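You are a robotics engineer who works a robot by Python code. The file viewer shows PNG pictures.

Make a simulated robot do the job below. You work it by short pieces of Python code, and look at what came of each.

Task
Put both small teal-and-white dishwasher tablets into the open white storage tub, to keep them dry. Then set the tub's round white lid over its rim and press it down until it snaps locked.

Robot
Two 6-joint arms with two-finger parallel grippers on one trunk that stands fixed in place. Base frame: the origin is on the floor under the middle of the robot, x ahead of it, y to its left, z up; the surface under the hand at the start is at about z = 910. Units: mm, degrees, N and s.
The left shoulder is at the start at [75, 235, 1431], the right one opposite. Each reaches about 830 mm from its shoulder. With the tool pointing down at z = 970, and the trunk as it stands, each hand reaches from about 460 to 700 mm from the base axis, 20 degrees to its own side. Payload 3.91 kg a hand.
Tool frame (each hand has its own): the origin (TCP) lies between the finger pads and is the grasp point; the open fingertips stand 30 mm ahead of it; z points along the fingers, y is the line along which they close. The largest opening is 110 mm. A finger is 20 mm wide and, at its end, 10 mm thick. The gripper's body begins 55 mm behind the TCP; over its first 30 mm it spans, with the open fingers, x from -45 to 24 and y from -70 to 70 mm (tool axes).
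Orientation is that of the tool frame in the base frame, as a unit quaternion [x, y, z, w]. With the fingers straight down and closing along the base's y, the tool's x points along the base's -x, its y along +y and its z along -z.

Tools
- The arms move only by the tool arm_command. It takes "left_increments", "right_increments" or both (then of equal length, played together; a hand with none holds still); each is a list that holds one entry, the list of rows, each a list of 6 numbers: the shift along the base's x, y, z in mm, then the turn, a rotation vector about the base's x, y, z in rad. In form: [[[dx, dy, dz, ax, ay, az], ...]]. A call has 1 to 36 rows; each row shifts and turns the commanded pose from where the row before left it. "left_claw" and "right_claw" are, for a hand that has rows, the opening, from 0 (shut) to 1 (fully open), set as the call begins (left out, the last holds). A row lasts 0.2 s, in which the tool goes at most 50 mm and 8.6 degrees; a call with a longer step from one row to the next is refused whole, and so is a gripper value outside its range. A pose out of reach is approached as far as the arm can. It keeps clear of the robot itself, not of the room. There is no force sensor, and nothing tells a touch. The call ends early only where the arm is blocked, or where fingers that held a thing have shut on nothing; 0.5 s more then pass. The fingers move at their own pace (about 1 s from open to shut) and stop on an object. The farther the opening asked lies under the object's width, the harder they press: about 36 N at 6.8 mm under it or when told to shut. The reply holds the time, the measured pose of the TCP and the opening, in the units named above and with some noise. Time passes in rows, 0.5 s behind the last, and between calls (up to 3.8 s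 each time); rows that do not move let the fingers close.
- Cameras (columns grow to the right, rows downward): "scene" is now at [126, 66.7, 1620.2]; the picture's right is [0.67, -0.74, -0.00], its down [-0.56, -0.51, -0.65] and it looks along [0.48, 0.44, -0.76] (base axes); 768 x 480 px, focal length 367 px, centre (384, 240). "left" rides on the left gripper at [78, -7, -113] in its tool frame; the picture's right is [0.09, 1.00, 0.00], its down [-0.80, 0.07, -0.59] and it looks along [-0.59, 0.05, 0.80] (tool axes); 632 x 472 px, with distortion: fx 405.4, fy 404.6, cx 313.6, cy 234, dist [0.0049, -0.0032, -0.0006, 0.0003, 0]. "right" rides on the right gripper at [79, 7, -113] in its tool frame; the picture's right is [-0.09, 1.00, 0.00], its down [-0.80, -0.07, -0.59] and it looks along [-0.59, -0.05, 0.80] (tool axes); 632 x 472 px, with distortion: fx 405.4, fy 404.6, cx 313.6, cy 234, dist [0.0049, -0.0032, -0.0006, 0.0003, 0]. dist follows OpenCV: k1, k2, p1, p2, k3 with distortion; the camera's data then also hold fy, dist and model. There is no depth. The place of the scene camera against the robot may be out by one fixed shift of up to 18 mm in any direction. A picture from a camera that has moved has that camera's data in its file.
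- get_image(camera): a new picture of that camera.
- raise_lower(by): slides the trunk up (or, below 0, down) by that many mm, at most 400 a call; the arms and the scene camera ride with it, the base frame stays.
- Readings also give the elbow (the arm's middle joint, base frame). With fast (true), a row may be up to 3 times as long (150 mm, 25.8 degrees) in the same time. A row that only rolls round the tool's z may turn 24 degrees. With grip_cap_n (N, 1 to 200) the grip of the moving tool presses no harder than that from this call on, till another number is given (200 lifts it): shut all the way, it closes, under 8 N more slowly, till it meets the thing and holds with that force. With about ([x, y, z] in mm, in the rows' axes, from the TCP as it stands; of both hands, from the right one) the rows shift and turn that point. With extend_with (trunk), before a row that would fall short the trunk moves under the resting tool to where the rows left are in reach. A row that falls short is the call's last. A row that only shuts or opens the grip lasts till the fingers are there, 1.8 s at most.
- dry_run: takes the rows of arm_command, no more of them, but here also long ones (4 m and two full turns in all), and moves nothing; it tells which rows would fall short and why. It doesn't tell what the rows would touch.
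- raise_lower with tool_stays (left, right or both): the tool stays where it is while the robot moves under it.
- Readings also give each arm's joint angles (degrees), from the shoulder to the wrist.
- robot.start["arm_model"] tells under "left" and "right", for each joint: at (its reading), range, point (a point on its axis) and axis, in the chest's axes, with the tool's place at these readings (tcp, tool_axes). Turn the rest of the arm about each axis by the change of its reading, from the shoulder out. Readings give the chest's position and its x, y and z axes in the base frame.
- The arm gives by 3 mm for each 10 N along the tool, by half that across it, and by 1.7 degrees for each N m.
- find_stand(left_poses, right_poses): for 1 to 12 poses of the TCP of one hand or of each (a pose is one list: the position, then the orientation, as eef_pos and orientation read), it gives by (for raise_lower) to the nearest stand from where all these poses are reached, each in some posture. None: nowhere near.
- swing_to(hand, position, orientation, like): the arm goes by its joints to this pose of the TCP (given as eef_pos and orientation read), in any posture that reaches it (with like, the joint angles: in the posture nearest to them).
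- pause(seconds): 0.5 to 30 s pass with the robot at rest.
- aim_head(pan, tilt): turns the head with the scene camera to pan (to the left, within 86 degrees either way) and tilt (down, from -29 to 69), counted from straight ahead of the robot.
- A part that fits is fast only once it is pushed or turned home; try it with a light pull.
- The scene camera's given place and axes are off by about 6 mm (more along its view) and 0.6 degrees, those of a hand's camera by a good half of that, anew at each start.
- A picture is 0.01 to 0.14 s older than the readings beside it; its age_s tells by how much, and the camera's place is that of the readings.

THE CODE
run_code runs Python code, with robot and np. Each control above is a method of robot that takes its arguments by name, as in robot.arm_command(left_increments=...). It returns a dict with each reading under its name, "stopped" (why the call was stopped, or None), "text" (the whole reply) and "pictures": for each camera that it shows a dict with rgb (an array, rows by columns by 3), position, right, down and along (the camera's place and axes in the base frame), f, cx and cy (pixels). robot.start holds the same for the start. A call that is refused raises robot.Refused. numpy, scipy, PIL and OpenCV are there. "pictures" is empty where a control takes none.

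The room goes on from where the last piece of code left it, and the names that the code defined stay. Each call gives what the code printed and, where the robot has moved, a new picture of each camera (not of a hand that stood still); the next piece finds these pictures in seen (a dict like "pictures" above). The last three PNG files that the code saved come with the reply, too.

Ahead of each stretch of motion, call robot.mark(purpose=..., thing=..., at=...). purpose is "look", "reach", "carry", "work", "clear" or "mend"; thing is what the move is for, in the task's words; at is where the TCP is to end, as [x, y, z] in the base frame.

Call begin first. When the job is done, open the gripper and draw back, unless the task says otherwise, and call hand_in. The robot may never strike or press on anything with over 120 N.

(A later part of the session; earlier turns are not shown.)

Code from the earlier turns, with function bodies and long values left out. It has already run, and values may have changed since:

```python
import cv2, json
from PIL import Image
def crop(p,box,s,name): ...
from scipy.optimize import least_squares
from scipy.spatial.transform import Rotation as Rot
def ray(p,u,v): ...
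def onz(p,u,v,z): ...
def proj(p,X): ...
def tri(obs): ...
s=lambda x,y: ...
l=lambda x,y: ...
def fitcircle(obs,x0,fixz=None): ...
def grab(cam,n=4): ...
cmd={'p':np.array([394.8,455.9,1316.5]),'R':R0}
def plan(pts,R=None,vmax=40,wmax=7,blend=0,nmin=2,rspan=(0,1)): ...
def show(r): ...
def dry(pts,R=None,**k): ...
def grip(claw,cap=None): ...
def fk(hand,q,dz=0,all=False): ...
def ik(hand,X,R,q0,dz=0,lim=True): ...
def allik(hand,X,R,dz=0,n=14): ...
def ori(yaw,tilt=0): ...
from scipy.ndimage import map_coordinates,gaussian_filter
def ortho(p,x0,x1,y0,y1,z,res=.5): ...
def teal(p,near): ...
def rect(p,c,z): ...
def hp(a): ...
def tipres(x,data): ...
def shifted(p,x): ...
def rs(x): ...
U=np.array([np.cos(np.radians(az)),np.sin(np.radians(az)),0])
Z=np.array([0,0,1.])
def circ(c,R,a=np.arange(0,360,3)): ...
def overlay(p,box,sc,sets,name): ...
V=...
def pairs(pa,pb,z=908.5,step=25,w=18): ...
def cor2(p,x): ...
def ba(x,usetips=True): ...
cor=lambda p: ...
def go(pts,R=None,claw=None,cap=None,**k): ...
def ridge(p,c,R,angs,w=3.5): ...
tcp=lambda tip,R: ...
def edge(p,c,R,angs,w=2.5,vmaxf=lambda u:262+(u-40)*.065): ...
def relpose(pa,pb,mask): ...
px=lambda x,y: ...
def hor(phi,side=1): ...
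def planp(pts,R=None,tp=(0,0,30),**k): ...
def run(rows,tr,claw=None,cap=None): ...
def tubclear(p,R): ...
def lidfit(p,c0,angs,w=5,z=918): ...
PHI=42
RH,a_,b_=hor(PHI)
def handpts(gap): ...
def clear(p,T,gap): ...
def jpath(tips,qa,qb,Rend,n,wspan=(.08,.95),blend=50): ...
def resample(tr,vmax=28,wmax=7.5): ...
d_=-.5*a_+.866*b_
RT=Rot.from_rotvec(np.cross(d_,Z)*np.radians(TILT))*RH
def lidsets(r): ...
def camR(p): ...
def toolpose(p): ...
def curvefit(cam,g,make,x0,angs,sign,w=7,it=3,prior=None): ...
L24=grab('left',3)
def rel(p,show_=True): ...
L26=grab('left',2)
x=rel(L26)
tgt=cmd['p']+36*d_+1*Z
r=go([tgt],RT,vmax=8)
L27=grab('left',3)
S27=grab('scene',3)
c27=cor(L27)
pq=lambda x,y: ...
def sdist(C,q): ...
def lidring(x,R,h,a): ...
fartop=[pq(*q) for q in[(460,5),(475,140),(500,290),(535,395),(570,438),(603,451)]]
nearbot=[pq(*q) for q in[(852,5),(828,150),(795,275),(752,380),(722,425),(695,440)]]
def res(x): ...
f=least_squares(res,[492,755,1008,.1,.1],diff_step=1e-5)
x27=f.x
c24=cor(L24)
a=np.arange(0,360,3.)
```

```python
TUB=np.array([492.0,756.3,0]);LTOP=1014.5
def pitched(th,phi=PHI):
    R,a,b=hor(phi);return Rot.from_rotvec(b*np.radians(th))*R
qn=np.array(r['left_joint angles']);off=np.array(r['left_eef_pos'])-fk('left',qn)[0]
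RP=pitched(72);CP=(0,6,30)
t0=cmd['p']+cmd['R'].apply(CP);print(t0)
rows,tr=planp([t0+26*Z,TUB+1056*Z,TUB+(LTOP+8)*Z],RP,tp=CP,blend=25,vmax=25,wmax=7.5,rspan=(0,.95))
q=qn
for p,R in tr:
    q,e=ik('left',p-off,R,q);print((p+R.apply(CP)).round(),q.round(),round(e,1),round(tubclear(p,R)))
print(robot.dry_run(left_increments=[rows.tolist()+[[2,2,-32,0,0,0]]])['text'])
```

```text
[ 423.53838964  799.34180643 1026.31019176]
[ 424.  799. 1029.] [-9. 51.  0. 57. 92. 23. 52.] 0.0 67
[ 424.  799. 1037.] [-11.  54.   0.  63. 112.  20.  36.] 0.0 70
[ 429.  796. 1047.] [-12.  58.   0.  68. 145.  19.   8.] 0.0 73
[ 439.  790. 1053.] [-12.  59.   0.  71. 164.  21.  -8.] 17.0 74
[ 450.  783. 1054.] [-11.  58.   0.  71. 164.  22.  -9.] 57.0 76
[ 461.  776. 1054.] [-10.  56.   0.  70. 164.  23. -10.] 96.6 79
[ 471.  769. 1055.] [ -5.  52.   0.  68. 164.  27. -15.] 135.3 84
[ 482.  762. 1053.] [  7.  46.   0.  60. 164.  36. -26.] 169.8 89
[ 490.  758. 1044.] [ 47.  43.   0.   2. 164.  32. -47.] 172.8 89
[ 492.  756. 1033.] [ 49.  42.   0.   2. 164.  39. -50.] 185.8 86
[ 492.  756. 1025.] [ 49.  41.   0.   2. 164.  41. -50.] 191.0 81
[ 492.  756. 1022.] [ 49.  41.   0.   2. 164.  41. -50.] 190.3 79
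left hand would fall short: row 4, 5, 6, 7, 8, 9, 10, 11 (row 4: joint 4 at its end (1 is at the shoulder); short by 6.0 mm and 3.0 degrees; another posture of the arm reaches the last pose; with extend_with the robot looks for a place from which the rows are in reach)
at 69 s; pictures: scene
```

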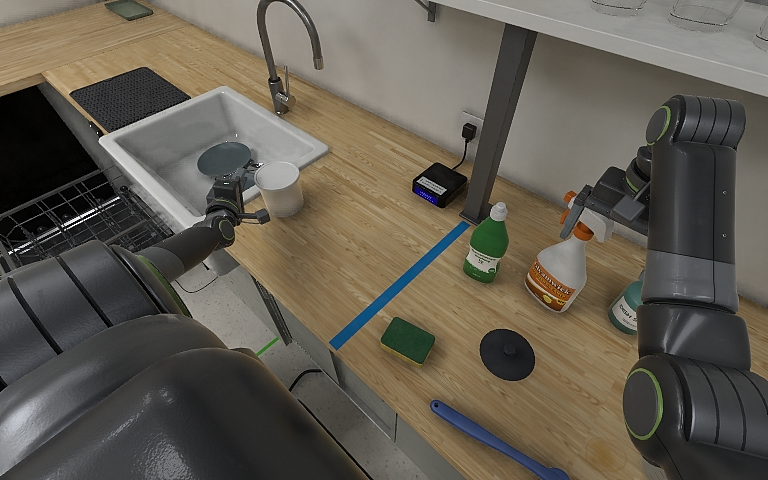

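```python
RP=Rot.from_rotvec(-V*np.radians(19))*ori(95)
tipP=TUB+(LTOP+11)*Z+5*U
q3,e=ik('left',tcp(tipP,RP)-off,RP,[25,55,0,38,45,-63,60]);print(q3.round(),e)
t0=cmd['p']+cmd['R'].apply([0,0,30])
rows,tr,qs=jpath([t0+24*Z,tipP+34*Z,tipP],qn.astype(float),q3,RP,36,wspan=(0,.97),blend=26)
rows,tr=resample(tr);q=qn
for (p,R),w in zip(tr,rows):
    q,e=ik('left',p-off,R,q);W=p+R.apply(handpts(14));m=np.linalg.norm(W[:,:2]-TUB[:2],axis=1)<66
    print((p+R.apply([0,0,30])).round(),q.round(),round(e,1),(W[m,2].min()-1016).round() if m.any() else None)
print(robot.dry_run(left_increments=[rows.tolist()+[[2,2,-34,0,0,0]]])['text'])
```

```text
[ 28.  57.   0.  36.  45. -66.  60.] 1.6077746776921858e-13
[ 425.  799. 1033.] [-9. 50.  0. 56. 86. 23. 57.] 0.0 None
[ 425.  799. 1035.] [-10.  52.   0.  57.  84.  20.  57.] 0.0 33.0
[ 426.  798. 1041.] [-12.  55.   0.  59.  82.  15.  57.] 0.0 38.0
[ 428.  797. 1048.] [-13.  58.   0.  61.  80.  10.  56.] 0.0 34.0
[ 434.  794. 1053.] [-14.  61.   0.  63.  80.   4.  55.] 0.0 39.0
[ 442.  790. 1057.] [-13.  63.   0.  64.  69.  -3.  62.] 0.0 23.0
[ 451.  784. 1057.] [-11.  65.   0.  65.  68. -11.  60.] 0.0 25.0
[ 462.  779. 1058.] [ -8.  66.   0.  65.  65. -20.  59.] 0.0 26.0
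[ 474.  772. 1058.] [ -3.  66.   0.  65.  60. -31.  59.] 0.0 28.0
[ 487.  765. 1055.] [  3.  64.   0.  63.  55. -42.  59.] 0.0 27.0
[ 494.  761. 1045.] [ 10.  62.   0.  58.  51. -51.  60.] 0.0 18.0
[ 495.  760. 1035.] [ 16.  60.   0.  52.  48. -58.  60.] 0.0 10.0
[ 495.  760. 1029.] [ 22.  58.   0.  45.  46. -63.  60.] 0.0 5.0
[ 495.  760. 1026.] [ 26.  57.   0.  39.  45. -65.  60.] 0.0 4.0
[ 495.  760. 1026.] [ 28.  57.   0.  36.  45. -66.  60.] 0.0 3.0
every row is in reach
at 69 s; pictures: scene
```

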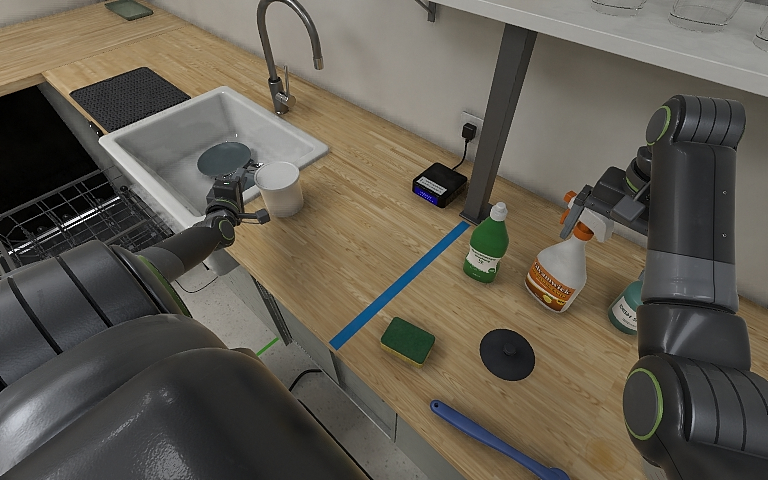

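```python
robot.mark(purpose='reach',thing='round white lid',at=tr[-1][0].round().tolist())
r=run(rows,tr,claw=0,cap=200);L28=grab('left',3);S28=grab('scene',2);r28=r
overlay(cor(L28),(110,0,550,300),3,[(circ([*TUB[:2],1015.7],56.6),(255,0,0)),(np.array([[*TUB[:2],1014.5]]),(255,0,0))],'a.png')
```

```text
t 73.1 pos [490.1, 754.0, 1055.0] cmd [ 489.   752.6 1053.9] rpy [-13.3  -13.57  96.52] gap 0.1 stop None J [27.3, 57.3, 0.0, 37.0, 45.3, -65.8, 60.0] chest [7.3, 4.0, 1430.4]
at 73 s; pictures: scene, left, a.png
```

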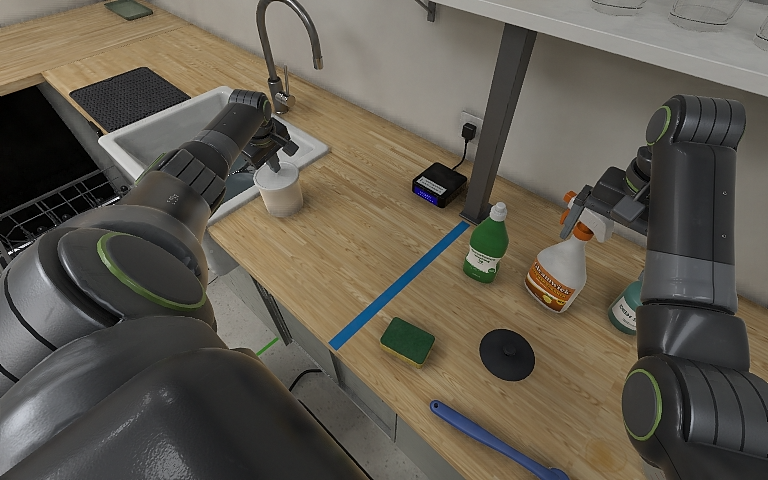

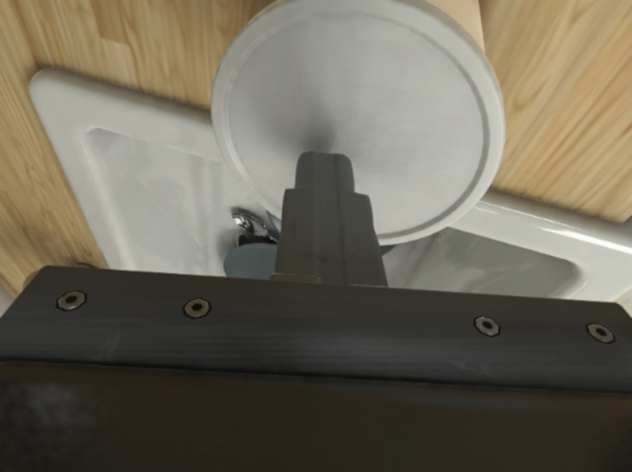

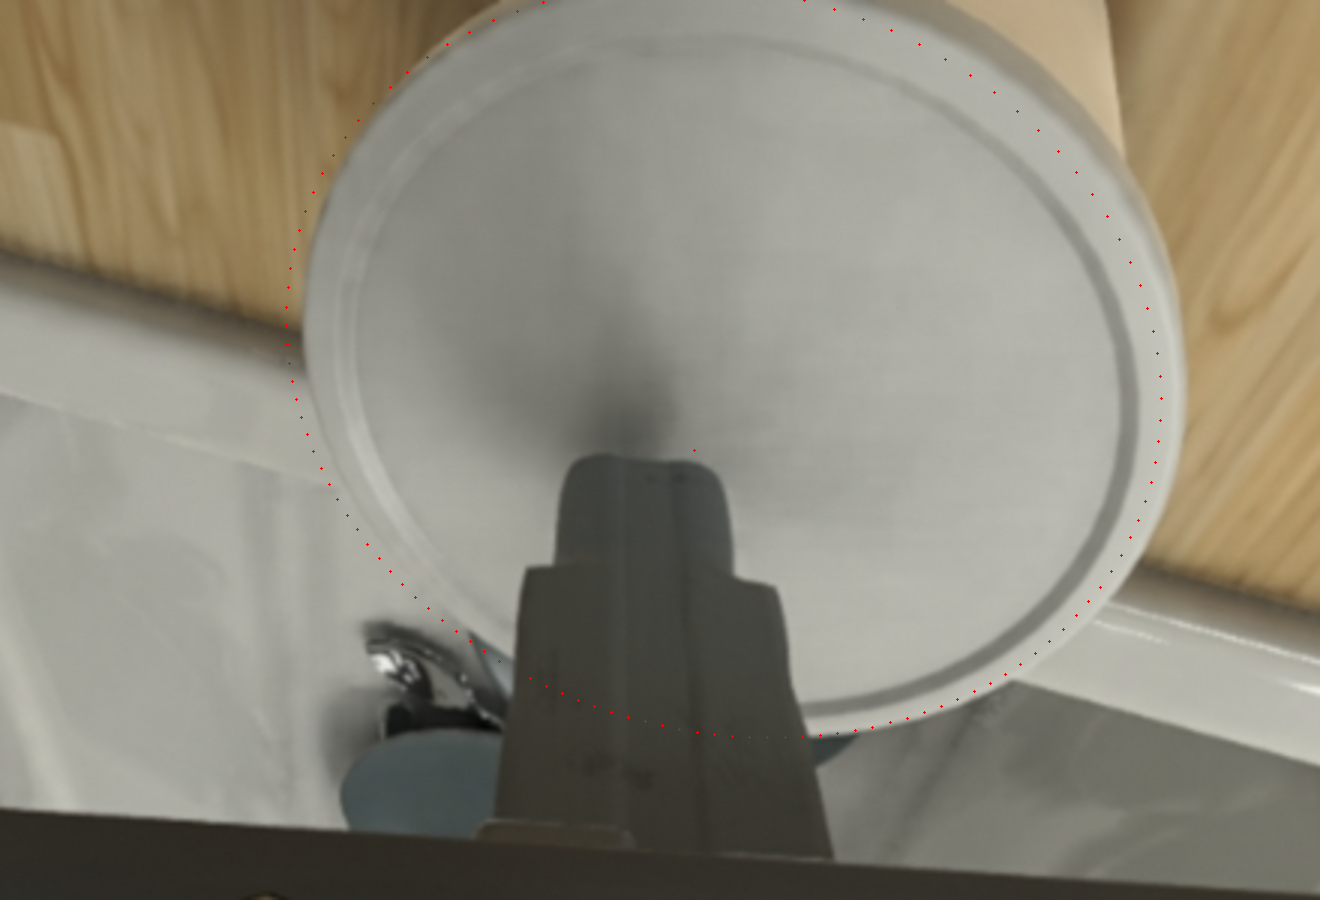

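```python
def lidtop(p,x0):
    c=cor(p);a=np.arange(0,360,3.);uv=proj(c,circ(x0,56.7,a))
    ok=(uv[:,1]>60)&((uv[:,0]<262)|(uv[:,0]>392))&(uv[:,1]<262)
    g=np.asarray(p['rgb'],float)[...,2]
    ok&=~((uv[:,0]<262)&(uv[:,1]>125))
    x,e=curvefit(c,g,lambda x,a:circ(x,56.7,a),x0,a[ok],-1,w=5,prior=np.array([.01,.01,.2]));print('lid',x.round(2),round(e,2),'tool',toolpose(p)[0].round(1));return x
x28=lidtop(L28,np.array([489.5,755,1015.5]))
cp=np.array(r['left_eef_pos'])+Rot.from_quat(r['left_orientation']).apply([9.5,6,30]);print(cp)
dxy=np.r_[(x28-cp)[:2],0];dxy=np.clip(dxy,-4,4);touch=cmd['p']+dxy-(cp[2]-1015)*Z
PD=np.r_[.165*U[:2],-1]
goal=touch+14.5*PD
robot.mark(purpose='work',thing='round white lid',at=(touch-2*Z).round().tolist())
r=go([touch+1*Z,goal],RP,blend=3,vmax=4);L29=grab('left',2);r29=r
print(r['text']);x29=lidtop(L29,x28)
```

```text
lid [ 489.58  755.47 1015.02] 1.11 tool [ 490.2  753.8 1054.7]
[ 491.39128479  752.07455257 1023.04886175]
t 75.0 pos [489.6, 757.8, 1047.2] cmd [ 488.7  757.8 1031.3] rpy [-13.7  -13.66  96.34] gap 0.1 stop None J [31.5, 56.0, 0.0, 28.0, 44.6, -61.6, 54.9] chest [2.8, -1.9, 1430.7]
time_s: 75.0
left_eef_pos: [489.6, 757.8, 1047.2]
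left_orientation: [0.725, -0.668, -0.009, -0.167]
left_finger_gap: 0.1
left_joint angles: [31.5, 56.0, 0.0, 28.0, 44.6, -61.6, 54.9]
left_elbow: [243.0, 512.3, 1287.4]
right_eef_pos: [614.6, 41.4, 1203.5]
right_orientation: [0.001, 1.0, 0.0, -0.002]
right_finger_gap: 110.0
right_joint angles: [64.4, -17.0, 0.0, 54.2, -0.5, -115.1, 27.9]
right_elbow: [375.1, -81.6, 1290.6]
left joints allow a turn about the tool's z of: [220.0, -110.0]
trunk travel left (down, up): [-927.0, 13.0]
chest position: [2.8, -1.9, 1430.7]
chest axes: [[1.0, 0.0002, -0.0014], [-0.0001, 1.0, 0.0011], [0.0014, -0.0011, 1.0]]
head pan, tilt: [42.1, 49.1]
lid [ 490.74  757.7  1013.76] 1.32 tool [ 488.8  757.6 1046.2]
at 75 s; pictures: scene, left
```

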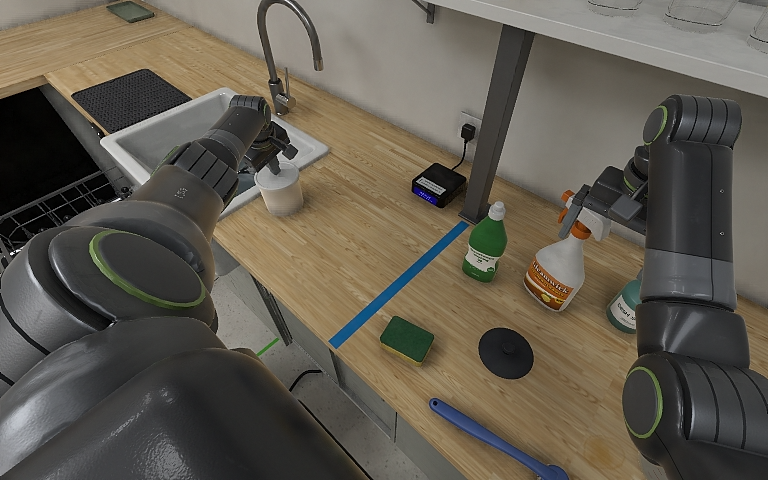

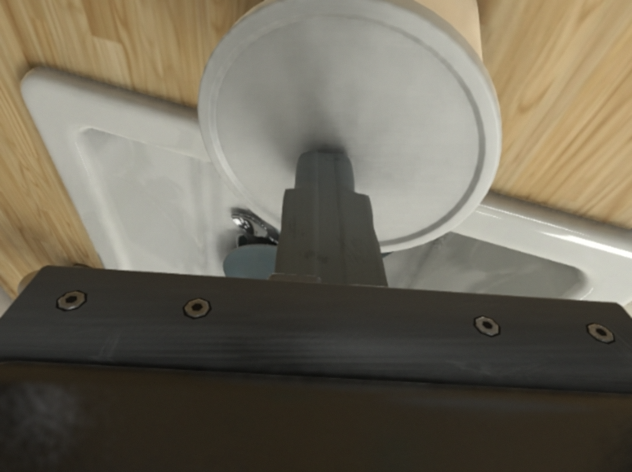

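```python
def align(pa,pb,mask,z,x0,fixrot=None,step=3,sig=8):
    n=lambda g:(gaussian_filter(g,1.2)/gaussian_filter(g,sig)-1)
    ga=n(np.asarray(pa['rgb'],float).mean(2));gb=n(np.asarray(pb['rgb'],float).mean(2));ca=cor(pa)
    vs,us=np.nonzero(mask);vs,us=vs[::step],us[::step]
    X=np.array([onz(ca,float(u),float(v),z) for u,v in zip(us,vs)]);x=np.array(x0,float)
    for bl in(3,1.5,0):
        A=gaussian_filter(ga,bl);B_=gaussian_filter(gb,bl)
        def res(x):
            q=dict(ca);q['position']=ca['position']+x[:3];R=Rot.from_rotvec(np.radians(x[3:] if fixrot is None else fixrot))
            for k in('right','down','along'):q[k]=R.apply(ca[k])
            uv=proj(q,X);return 100*(map_coordinates(B_,[uv[:,1],uv[:,0]],order=1,mode='nearest')-A[vs,us])
        f=least_squares(res,x,loss='soft_l1');x=f.x
    return x,f.fun.std()
mt=np.zeros((472,632),np.uint8)
cv2.fillPoly(mt,[np.array([(15,12),(205,12),(180,80),(50,52),(15,55)]),np.array([(510,12),(620,12),(620,200),(525,178)]),np.array([(12,130),(20,130),(68,240),(12,255)])],1)
R28=toolpose(L28)[1];R29=toolpose(L29)[1]
xt,e=align(L28,L29,mt>0,909.5,np.r_[cor(L29)['position']-cor(L28)['position'],np.degrees((R29*R28.inv()).as_rotvec())]);print(xt.round(2),e,(cor(L29)['position']-cor(L28)['position']).round(2))
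ml=np.zeros((472,632),np.uint8)
cv2.fillPoly(ml,[proj(cor(L28),circ(x28,58)).round().astype(np.int32)],1);cv2.fillPoly(ml,[proj(cor(L28),circ(x28,47)).round().astype(np.int32)],0)
ml[:12]=0;ml[140:,225:400]=0
xl,e=align(L28,L29,ml>0,1015,xt[:3],fixrot=xt[3:],step=1,sig=4);print(xl.round(2),e,'lid moved',(xt[:3]-xl).round(2))
```

```text
[-2.18  3.29 -9.07  0.27 -0.44 -0.05] 0.33960868937049 [-1.9   3.3  -8.97]
[-3.42  0.93 -7.58] 1.746330011480613 lid moved [ 1.24  2.36 -1.49]
at 75 s; pictures: none, as the robot has not moved
```

```python
def lidmove(p):
    Rp=toolpose(p)[1]
    xt,e=align(L28,p,mt>0,909.5,np.r_[cor(p)['position']-cor(L28)['position'],np.degrees((Rp*R28.inv()).as_rotvec())])
    xl,e2=align(L28,p,ml>0,1015,xt[:3]-[1.2,2.3,-1],fixrot=xt[3:],step=1,sig=4);print(xt.round(2),round(e,2),round(e2,2),'lid moved',(xt[:3]-xl).round(2))
r=go([cmd['p']-6*Z],RP,vmax=3);L30=grab('left',2);lidmove(L30)
```

```text
t 75.6 pos [489.8, 757.9, 1047.0] cmd [ 488.7  757.8 1025.3] rpy [-13.99 -13.88  96.48] gap 0.1 stop None J [32.7, 55.7, 0.0, 25.6, 44.3, -60.4, 53.6] chest [0.9, -4.2, 1431.6]
[-2.5   2.83 -9.78  0.53 -0.69 -0.09] 0.4 1.91 lid moved [ 1.49  2.45 -1.56]
at 76 s; pictures: scene
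```

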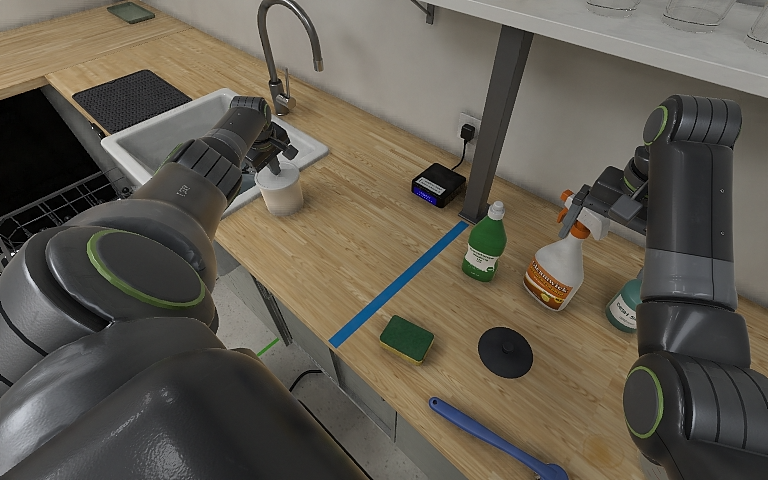

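```python
tgt=np.array([488.3,756.5,1054.0])
robot.mark(purpose='clear',thing='round white lid',at=tgt.round().tolist())
r=go([tgt],RP,vmax=9);L31=grab('left',3);lidmove(L31);r31=r;x31=lidtop(L31,x29)
```

```text
t 76.9 pos [489.1, 756.7, 1056.1] cmd [ 488.3  756.5 1054. ] rpy [-13.38 -13.49  96.52] gap 0.1 stop None J [28.0, 57.4, 0.0, 35.6, 45.4, -65.4, 59.0] chest [5.0, 4.3, 1431.8]
[-0.88  3.04  0.61  0.07 -0.01 -0.02] 0.31 1.08 lid moved [ 2.06  2.8  -1.23]
lid [ 491.71  757.62 1013.58] 1.23 tool [ 489.4  756.7 1055. ]
at 77 s; pictures: scene, right, left
```

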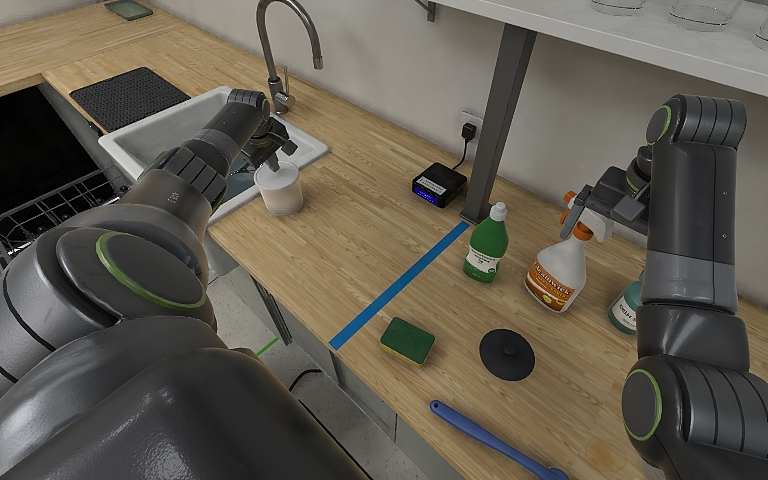

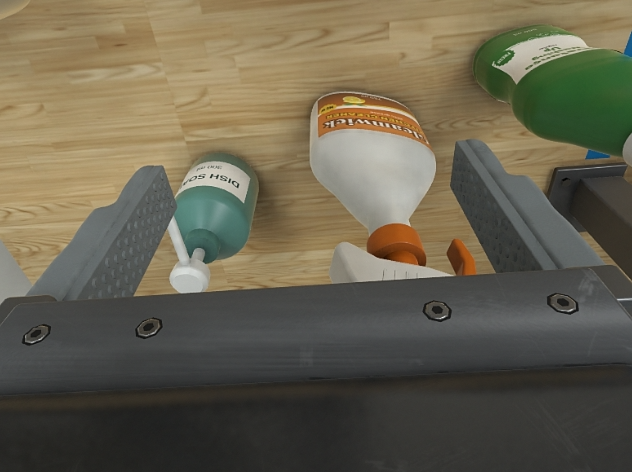

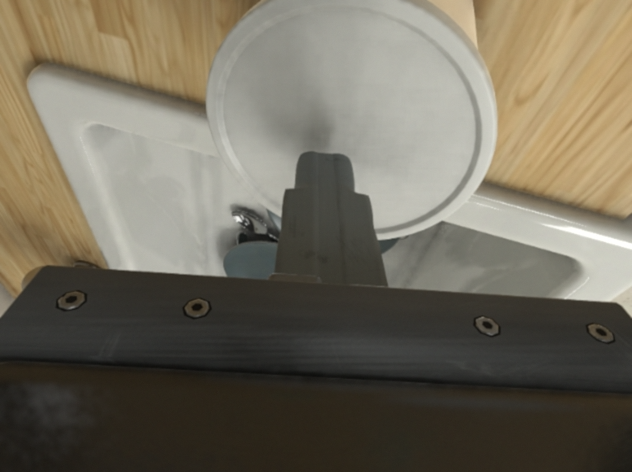

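```python
TUB=np.array([492.5,758.5,0])
qn=np.array(r['left_joint angles'],float);off=np.array(r['left_eef_pos'])-fk('left',qn)[0]
tipC=TUB-72*a_+1013*Z
q4,e=ik('left',tcp(tipC,RH)-off,RH,[-10,40,0,70,85,30,55]);print(q4.round(),e)
t0=cmd['p']+cmd['R'].apply([0,0,30])
rows,tr,qs=jpath([t0+28*Z-10*a_,tipC-4*a_+44*Z,tipC],qn,q4,RH,36,wspan=(0.02,1),blend=22)
rows,tr=resample(tr);q=qn;cl=[]
for (p,R),w in zip(tr,rows):
    q,e=ik('left',p-off,R,q);W=p+R.apply(np.vstack([handpts(24),[[0,22,30]]]))
    dr=np.linalg.norm(W[:,:2]-TUB[:2],axis=1)-57;dz=W[:,2]-1014.5;c=np.where((dr<0)&(dz<0),np.maximum(dr,dz),np.hypot(np.maximum(dr,0),np.maximum(dz,0))).min();cl.append(c)
    print((p+R.apply([0,0,30])).round(),q.round(),round(e,1),round(c))
t=robot.dry_run(left_increments=[rows.tolist()])['text'];print(t)
if 'would fall short' not in t and min(cl[3:])>9 and min(cl)>2:
    robot.mark(purpose='reach',thing='round white lid',at=tr[-1][0].round().tolist())
    r=run(rows,tr,claw=24/110);L32=grab('left',3);r32=r
    overlay(cor(L32),(240,0,632,260),3,[(circ([*TUB[:2],1014.6],56.6),(255,0,0)),(circ([*TUB[:2],1005.5],56.8),(0,0,255))],'a.png')
```

```text
[-10.  40.   0.  65.  86.  35.  55.] 3.06111178766429e-13
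[ 494.  764. 1026.] [ 26.  57.   0.  38.  46. -65.  59.] 0.0 4
[ 494.  764. 1028.] [ 21.  58.   0.  44.  47. -62.  59.] 0.0 5
[ 492.  762. 1034.] [ 15.  60.   0.  52.  49. -57.  59.] 0.0 9
[ 489.  759. 1042.] [  8.  62.   0.  59.  51. -51.  59.] 0.0 15
[ 483.  753. 1050.] [  1.  64.   0.  66.  55. -42.  58.] 0.0 22
[ 472.  743. 1055.] [ -7.  66.   0.  71.  59. -32.  58.] 0.0 24
[ 461.  732. 1055.] [-13.  67.   0.  74.  64. -20.  58.] 0.0 23
[ 452.  723. 1056.] [-18.  66.   0.  76.  67. -10.  58.] 0.0 23
[ 444.  716. 1055.] [-20.  64.   0.  77.  66.  -2.  62.] 0.0 25
[ 439.  711. 1049.] [-21.  61.   0.  76.  76.   5.  55.] 0.0 25
[ 438.  709. 1042.] [-20.  57.   0.  75.  77.  10.  55.] 0.0 21
[ 438.  709. 1035.] [-19.  53.   0.  73.  79.  15.  55.] 0.0 18
[ 438.  709. 1028.] [-17.  50.   0.  71.  80.  20.  55.] 0.0 17
[ 438.  710. 1022.] [-15.  46.   0.  69.  82.  25.  55.] 0.0 16
[ 439.  710. 1016.] [-12.  43.   0.  67.  84.  30.  55.] 0.0 16
[ 439.  710. 1013.] [-11.  41.   0.  66.  86.  33.  55.] 0.0 15
[ 439.  710. 1013.] [-10.  40.   0.  65.  86.  35.  55.] 0.0 15
every row is in reach
t 81.4 pos [418.9, 690.3, 1014.5] cmd [ 416.7  690.2 1013. ] rpy [-8.9790e+01 -8.0000e-02  1.3209e+02] gap 23.6 stop None J [-9.6, 40.0, 0.0, 64.9, 86.3, 34.8, 55.1] chest [5.3, 4.8, 1432.3]
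at 81 s; pictures: scene, left, a.png
```

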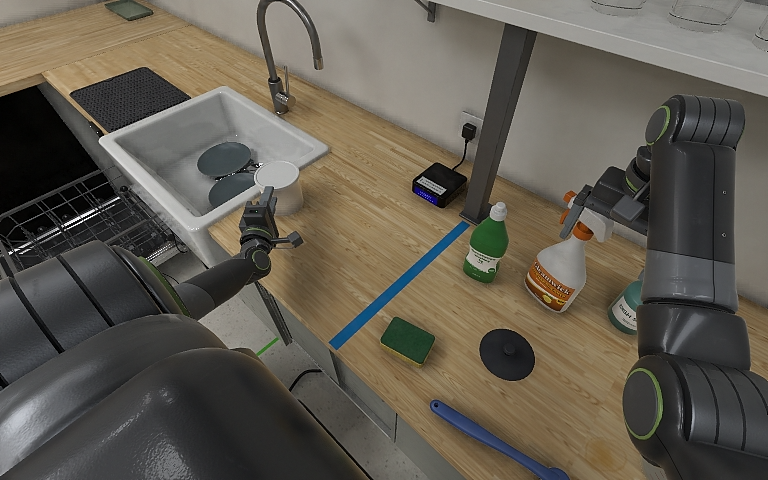

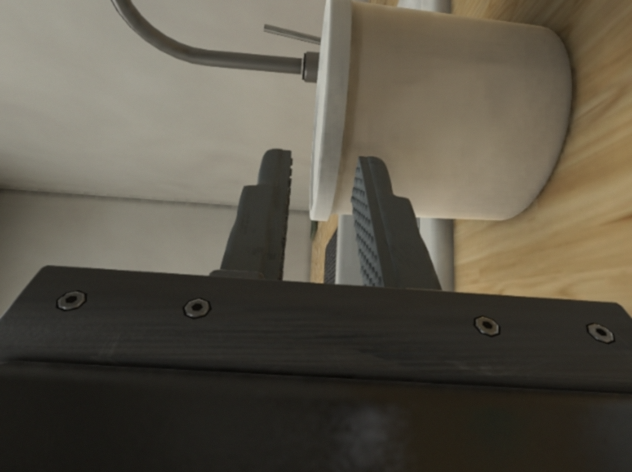

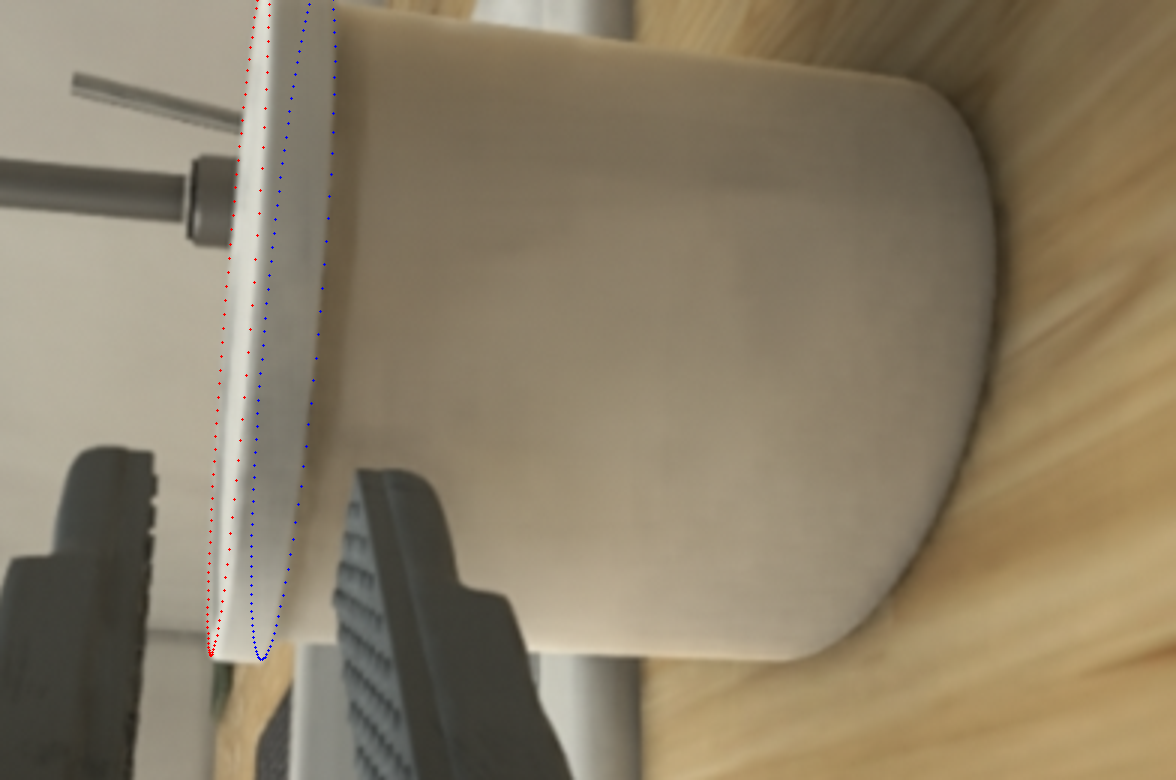

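```python
X,R=toolpose(L32);tip=X+R.apply([0,11.8,30]);rad=np.linalg.norm((tip-TUB)[:2]);print(tip,rad)
pa=cmd['p']+(rad-52.8)*a_;pb=pa+(1005.5-tip[2])*Z;pc=pb+4.2*Z+3.5*a_
robot.mark(purpose='work',thing='round white lid',at=pc.round().tolist())
r=go([pa,pb,pc],RH,blend=1.5,vmax=4);L33=grab('left',3)
im=Image.new('RGB',(1176,1440))
for i,p in enumerate((L32,L33)):im.paste(Image.fromarray(p['rgb'].astype(np.uint8)).crop((240,0,632,240)).resize((1176,720),Image.BICUBIC),(0,720*i))
im.save('a.png')
overlay(cor(L33),(240,0,632,270),3,[(circ([*TUB[:2],1014.6],56.6),(255,0,0)),(circ([*TUB[:2],1005.5],56.8),(0,0,255)),(circ([*TUB[:2],910],50.5),(0,200,0))],'b.png')
```

```text
[ 439.9585953   710.34009445 1001.62906003] 71.27394832954596
t 83.7 pos [433.6, 704.5, 1022.0] cmd [ 433.   705.  1021.1] rpy [-8.9790e+01 -8.0000e-02  1.3209e+02] gap 23.6 stop None J [-6.8, 41.3, 0.0, 61.9, 85.9, 33.1, 56.2] chest [5.4, 5.0, 1432.3]
at 84 s; pictures: scene, left, a.png, b.png
```

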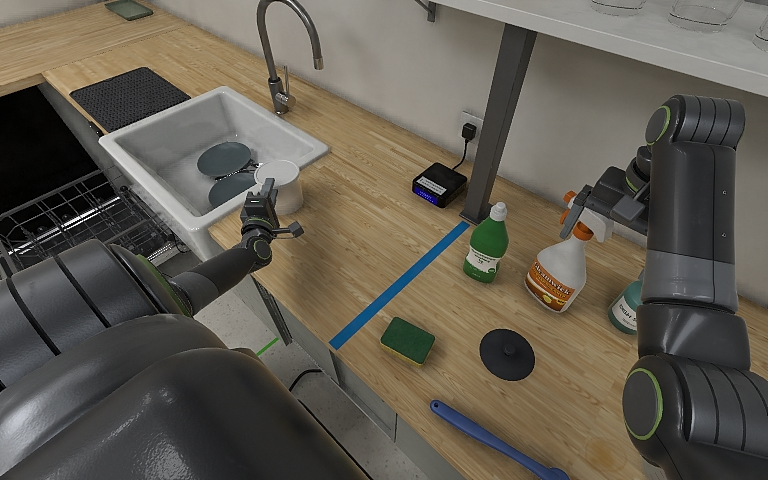

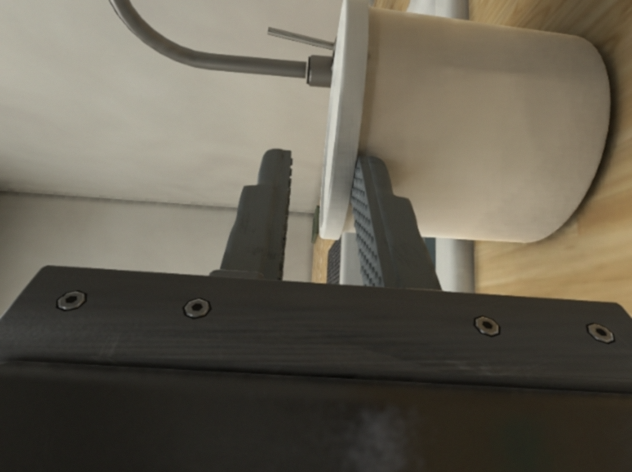

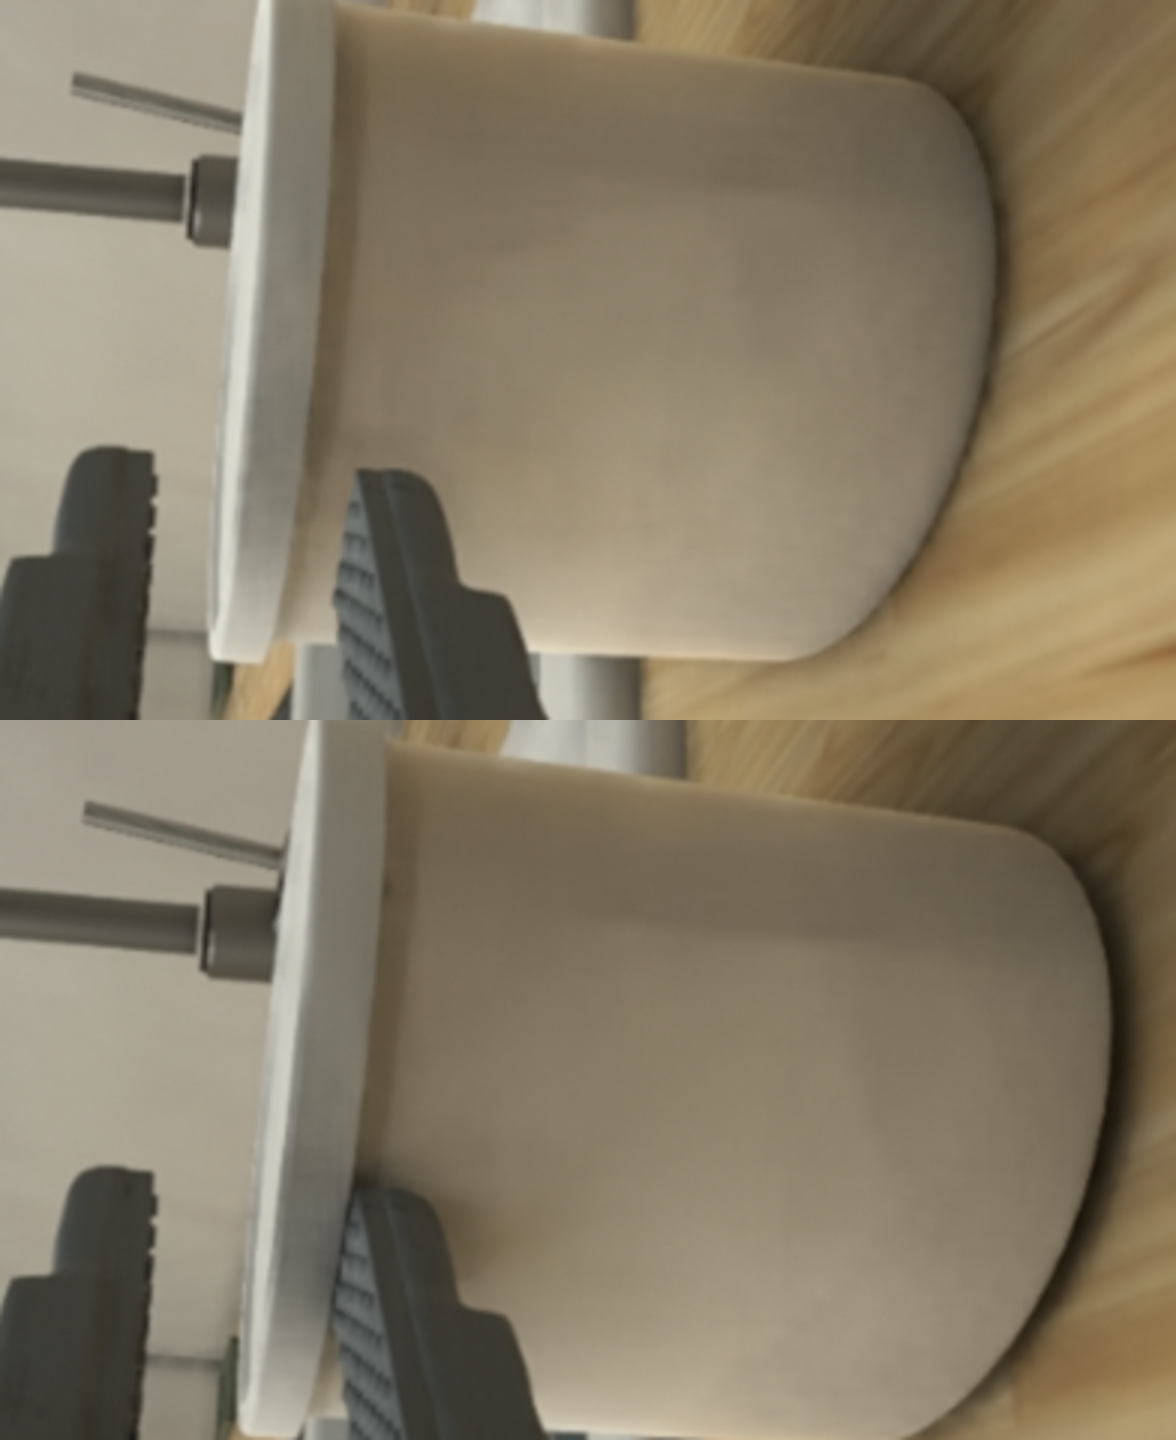

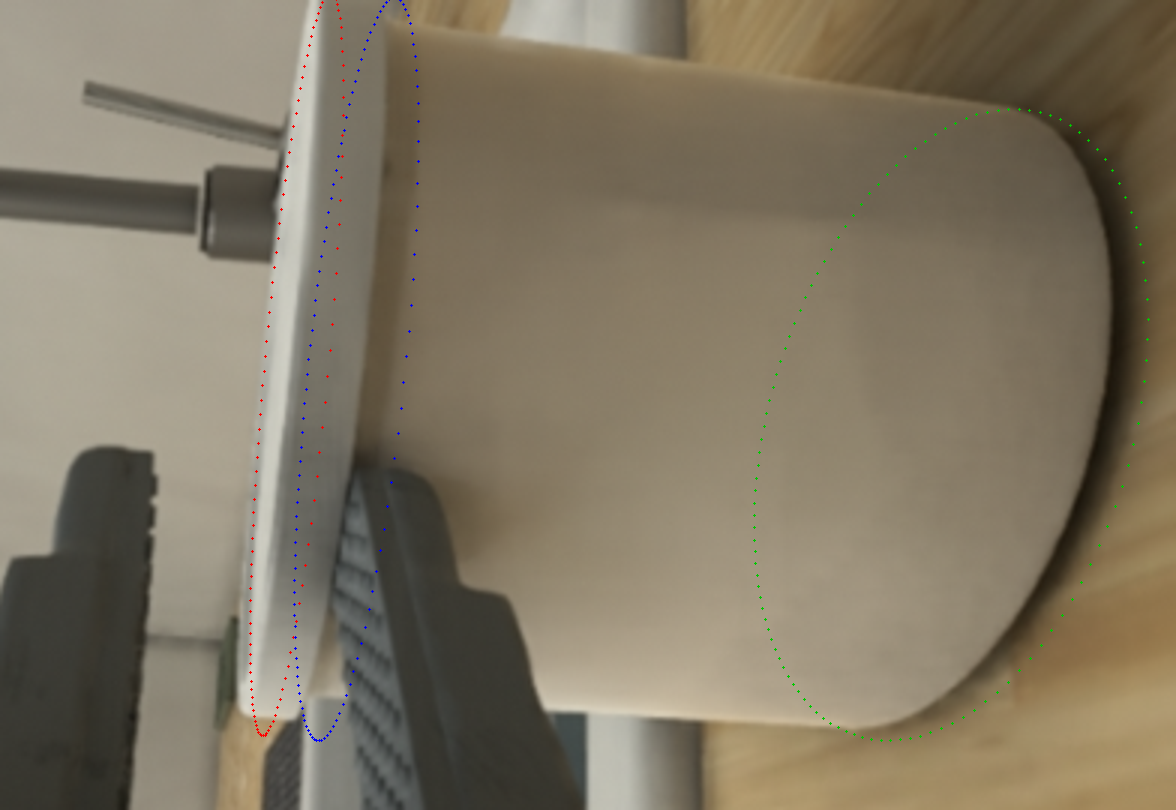

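```python
endp=pa-105*a_+35*Z
robot.mark(purpose='clear',thing='storage tub with its lid',at=endp.round().tolist())
r=go([pb-2*Z-2*a_],RH,vmax=4)
r=go([pa-40*a_+2*Z,endp],RH,claw=1,blend=25,vmax=25)
L34=grab('left',3);S34=grab('scene',3)
overlay(cor(L34),(280,0,632,220),4,[(circ([*TUB[:2],1014.6],56.6),(255,0,0)),(circ([*TUB[:2],1005.5],56.8),(0,0,255))],'a.png');crop(S34,(235,145,315,225),10,'b.png')
```

```text
t 84.6 pos [430.8, 701.8, 1015.6] cmd [ 428.9  701.3 1014.9] rpy [-89.83  -0.19 132.05] gap 23.6 stop None J [-7.1, 40.5, 0.0, 61.5, 84.4, 33.6, 57.2] chest [5.3, 4.8, 1432.3]
t 86.2 pos [354.0, 631.4, 1051.1] cmd [ 352.4  632.4 1048. ] rpy [-8.989e+01 -4.000e-02  1.322e+02] gap 110.1 stop None J [-25.3, 40.5, 0.0, 89.6, 101.3, 42.3, 38.7] chest [4.0, 3.9, 1431.0]
at 86 s; pictures: scene, left, a.png, b.png
```

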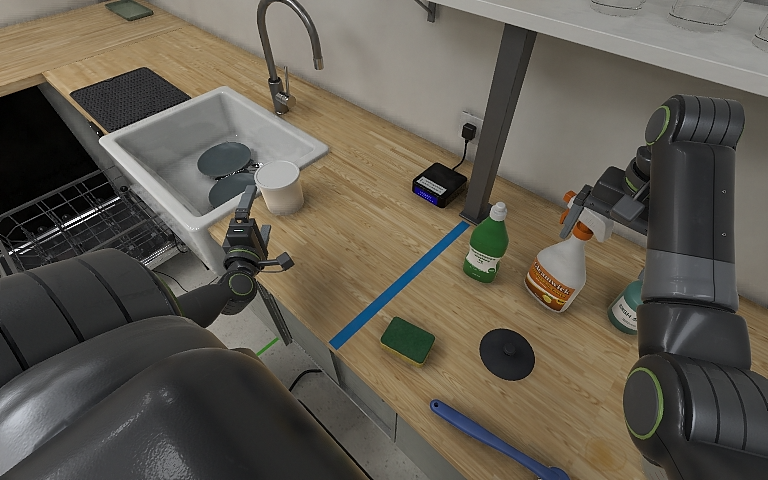

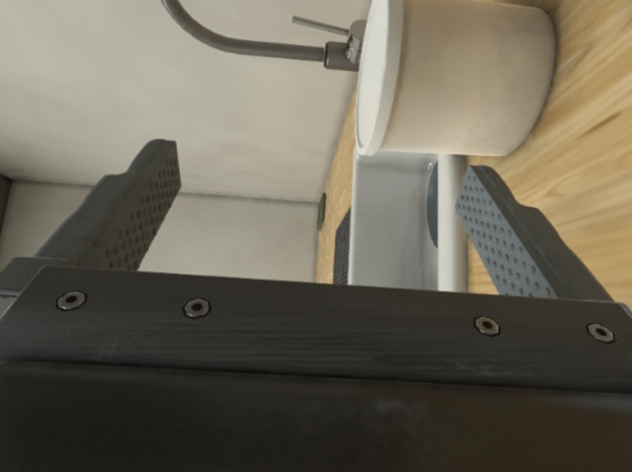

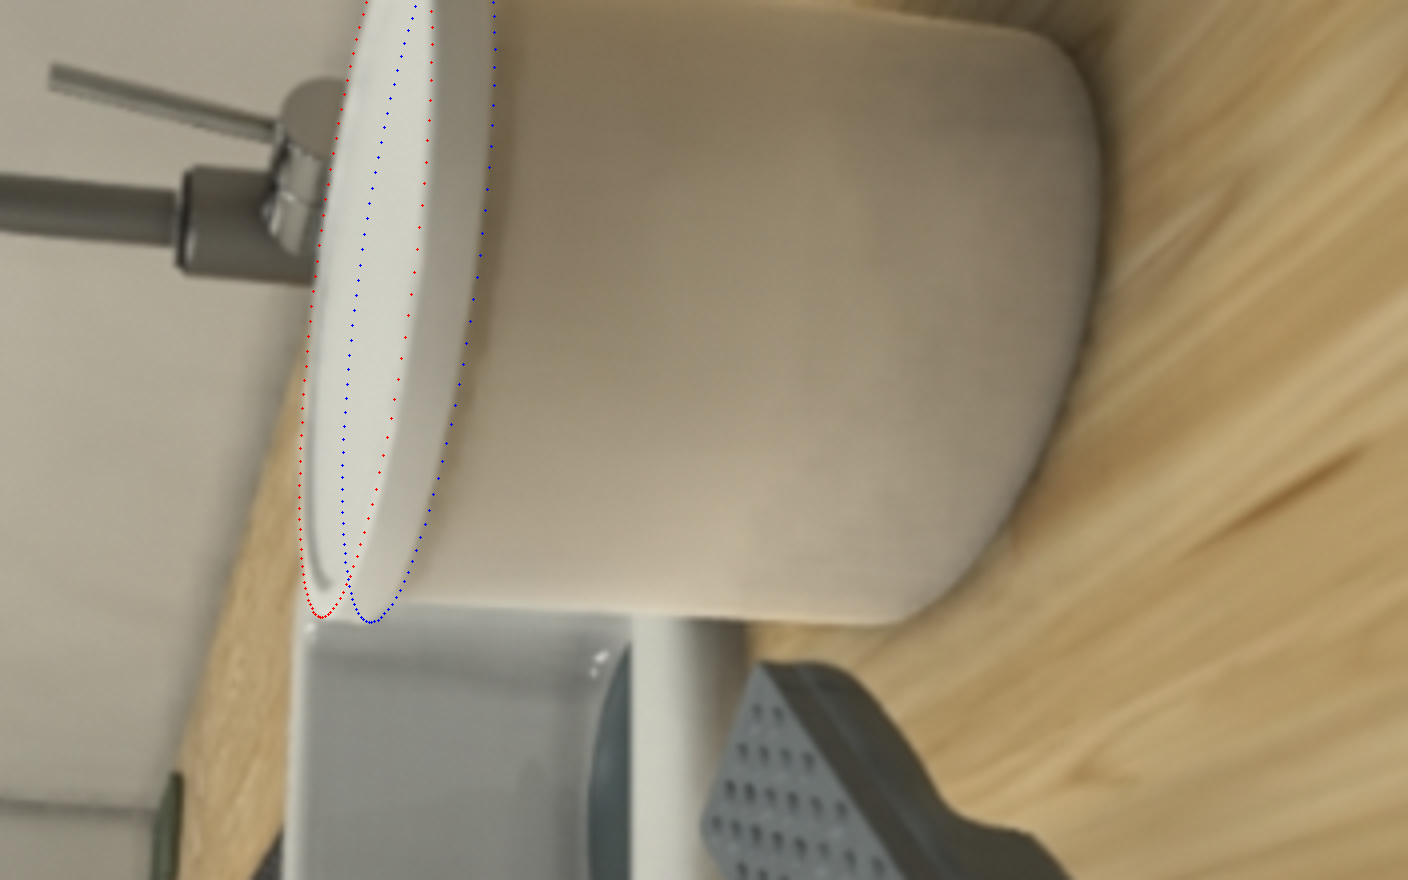

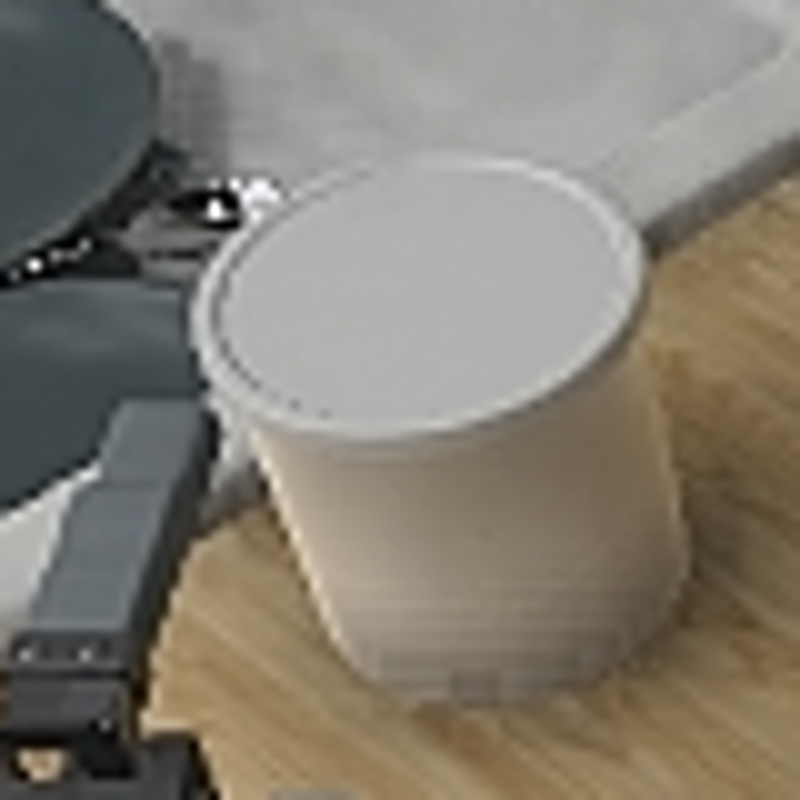

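Request:
hand_in()

```text
Handed in.
```

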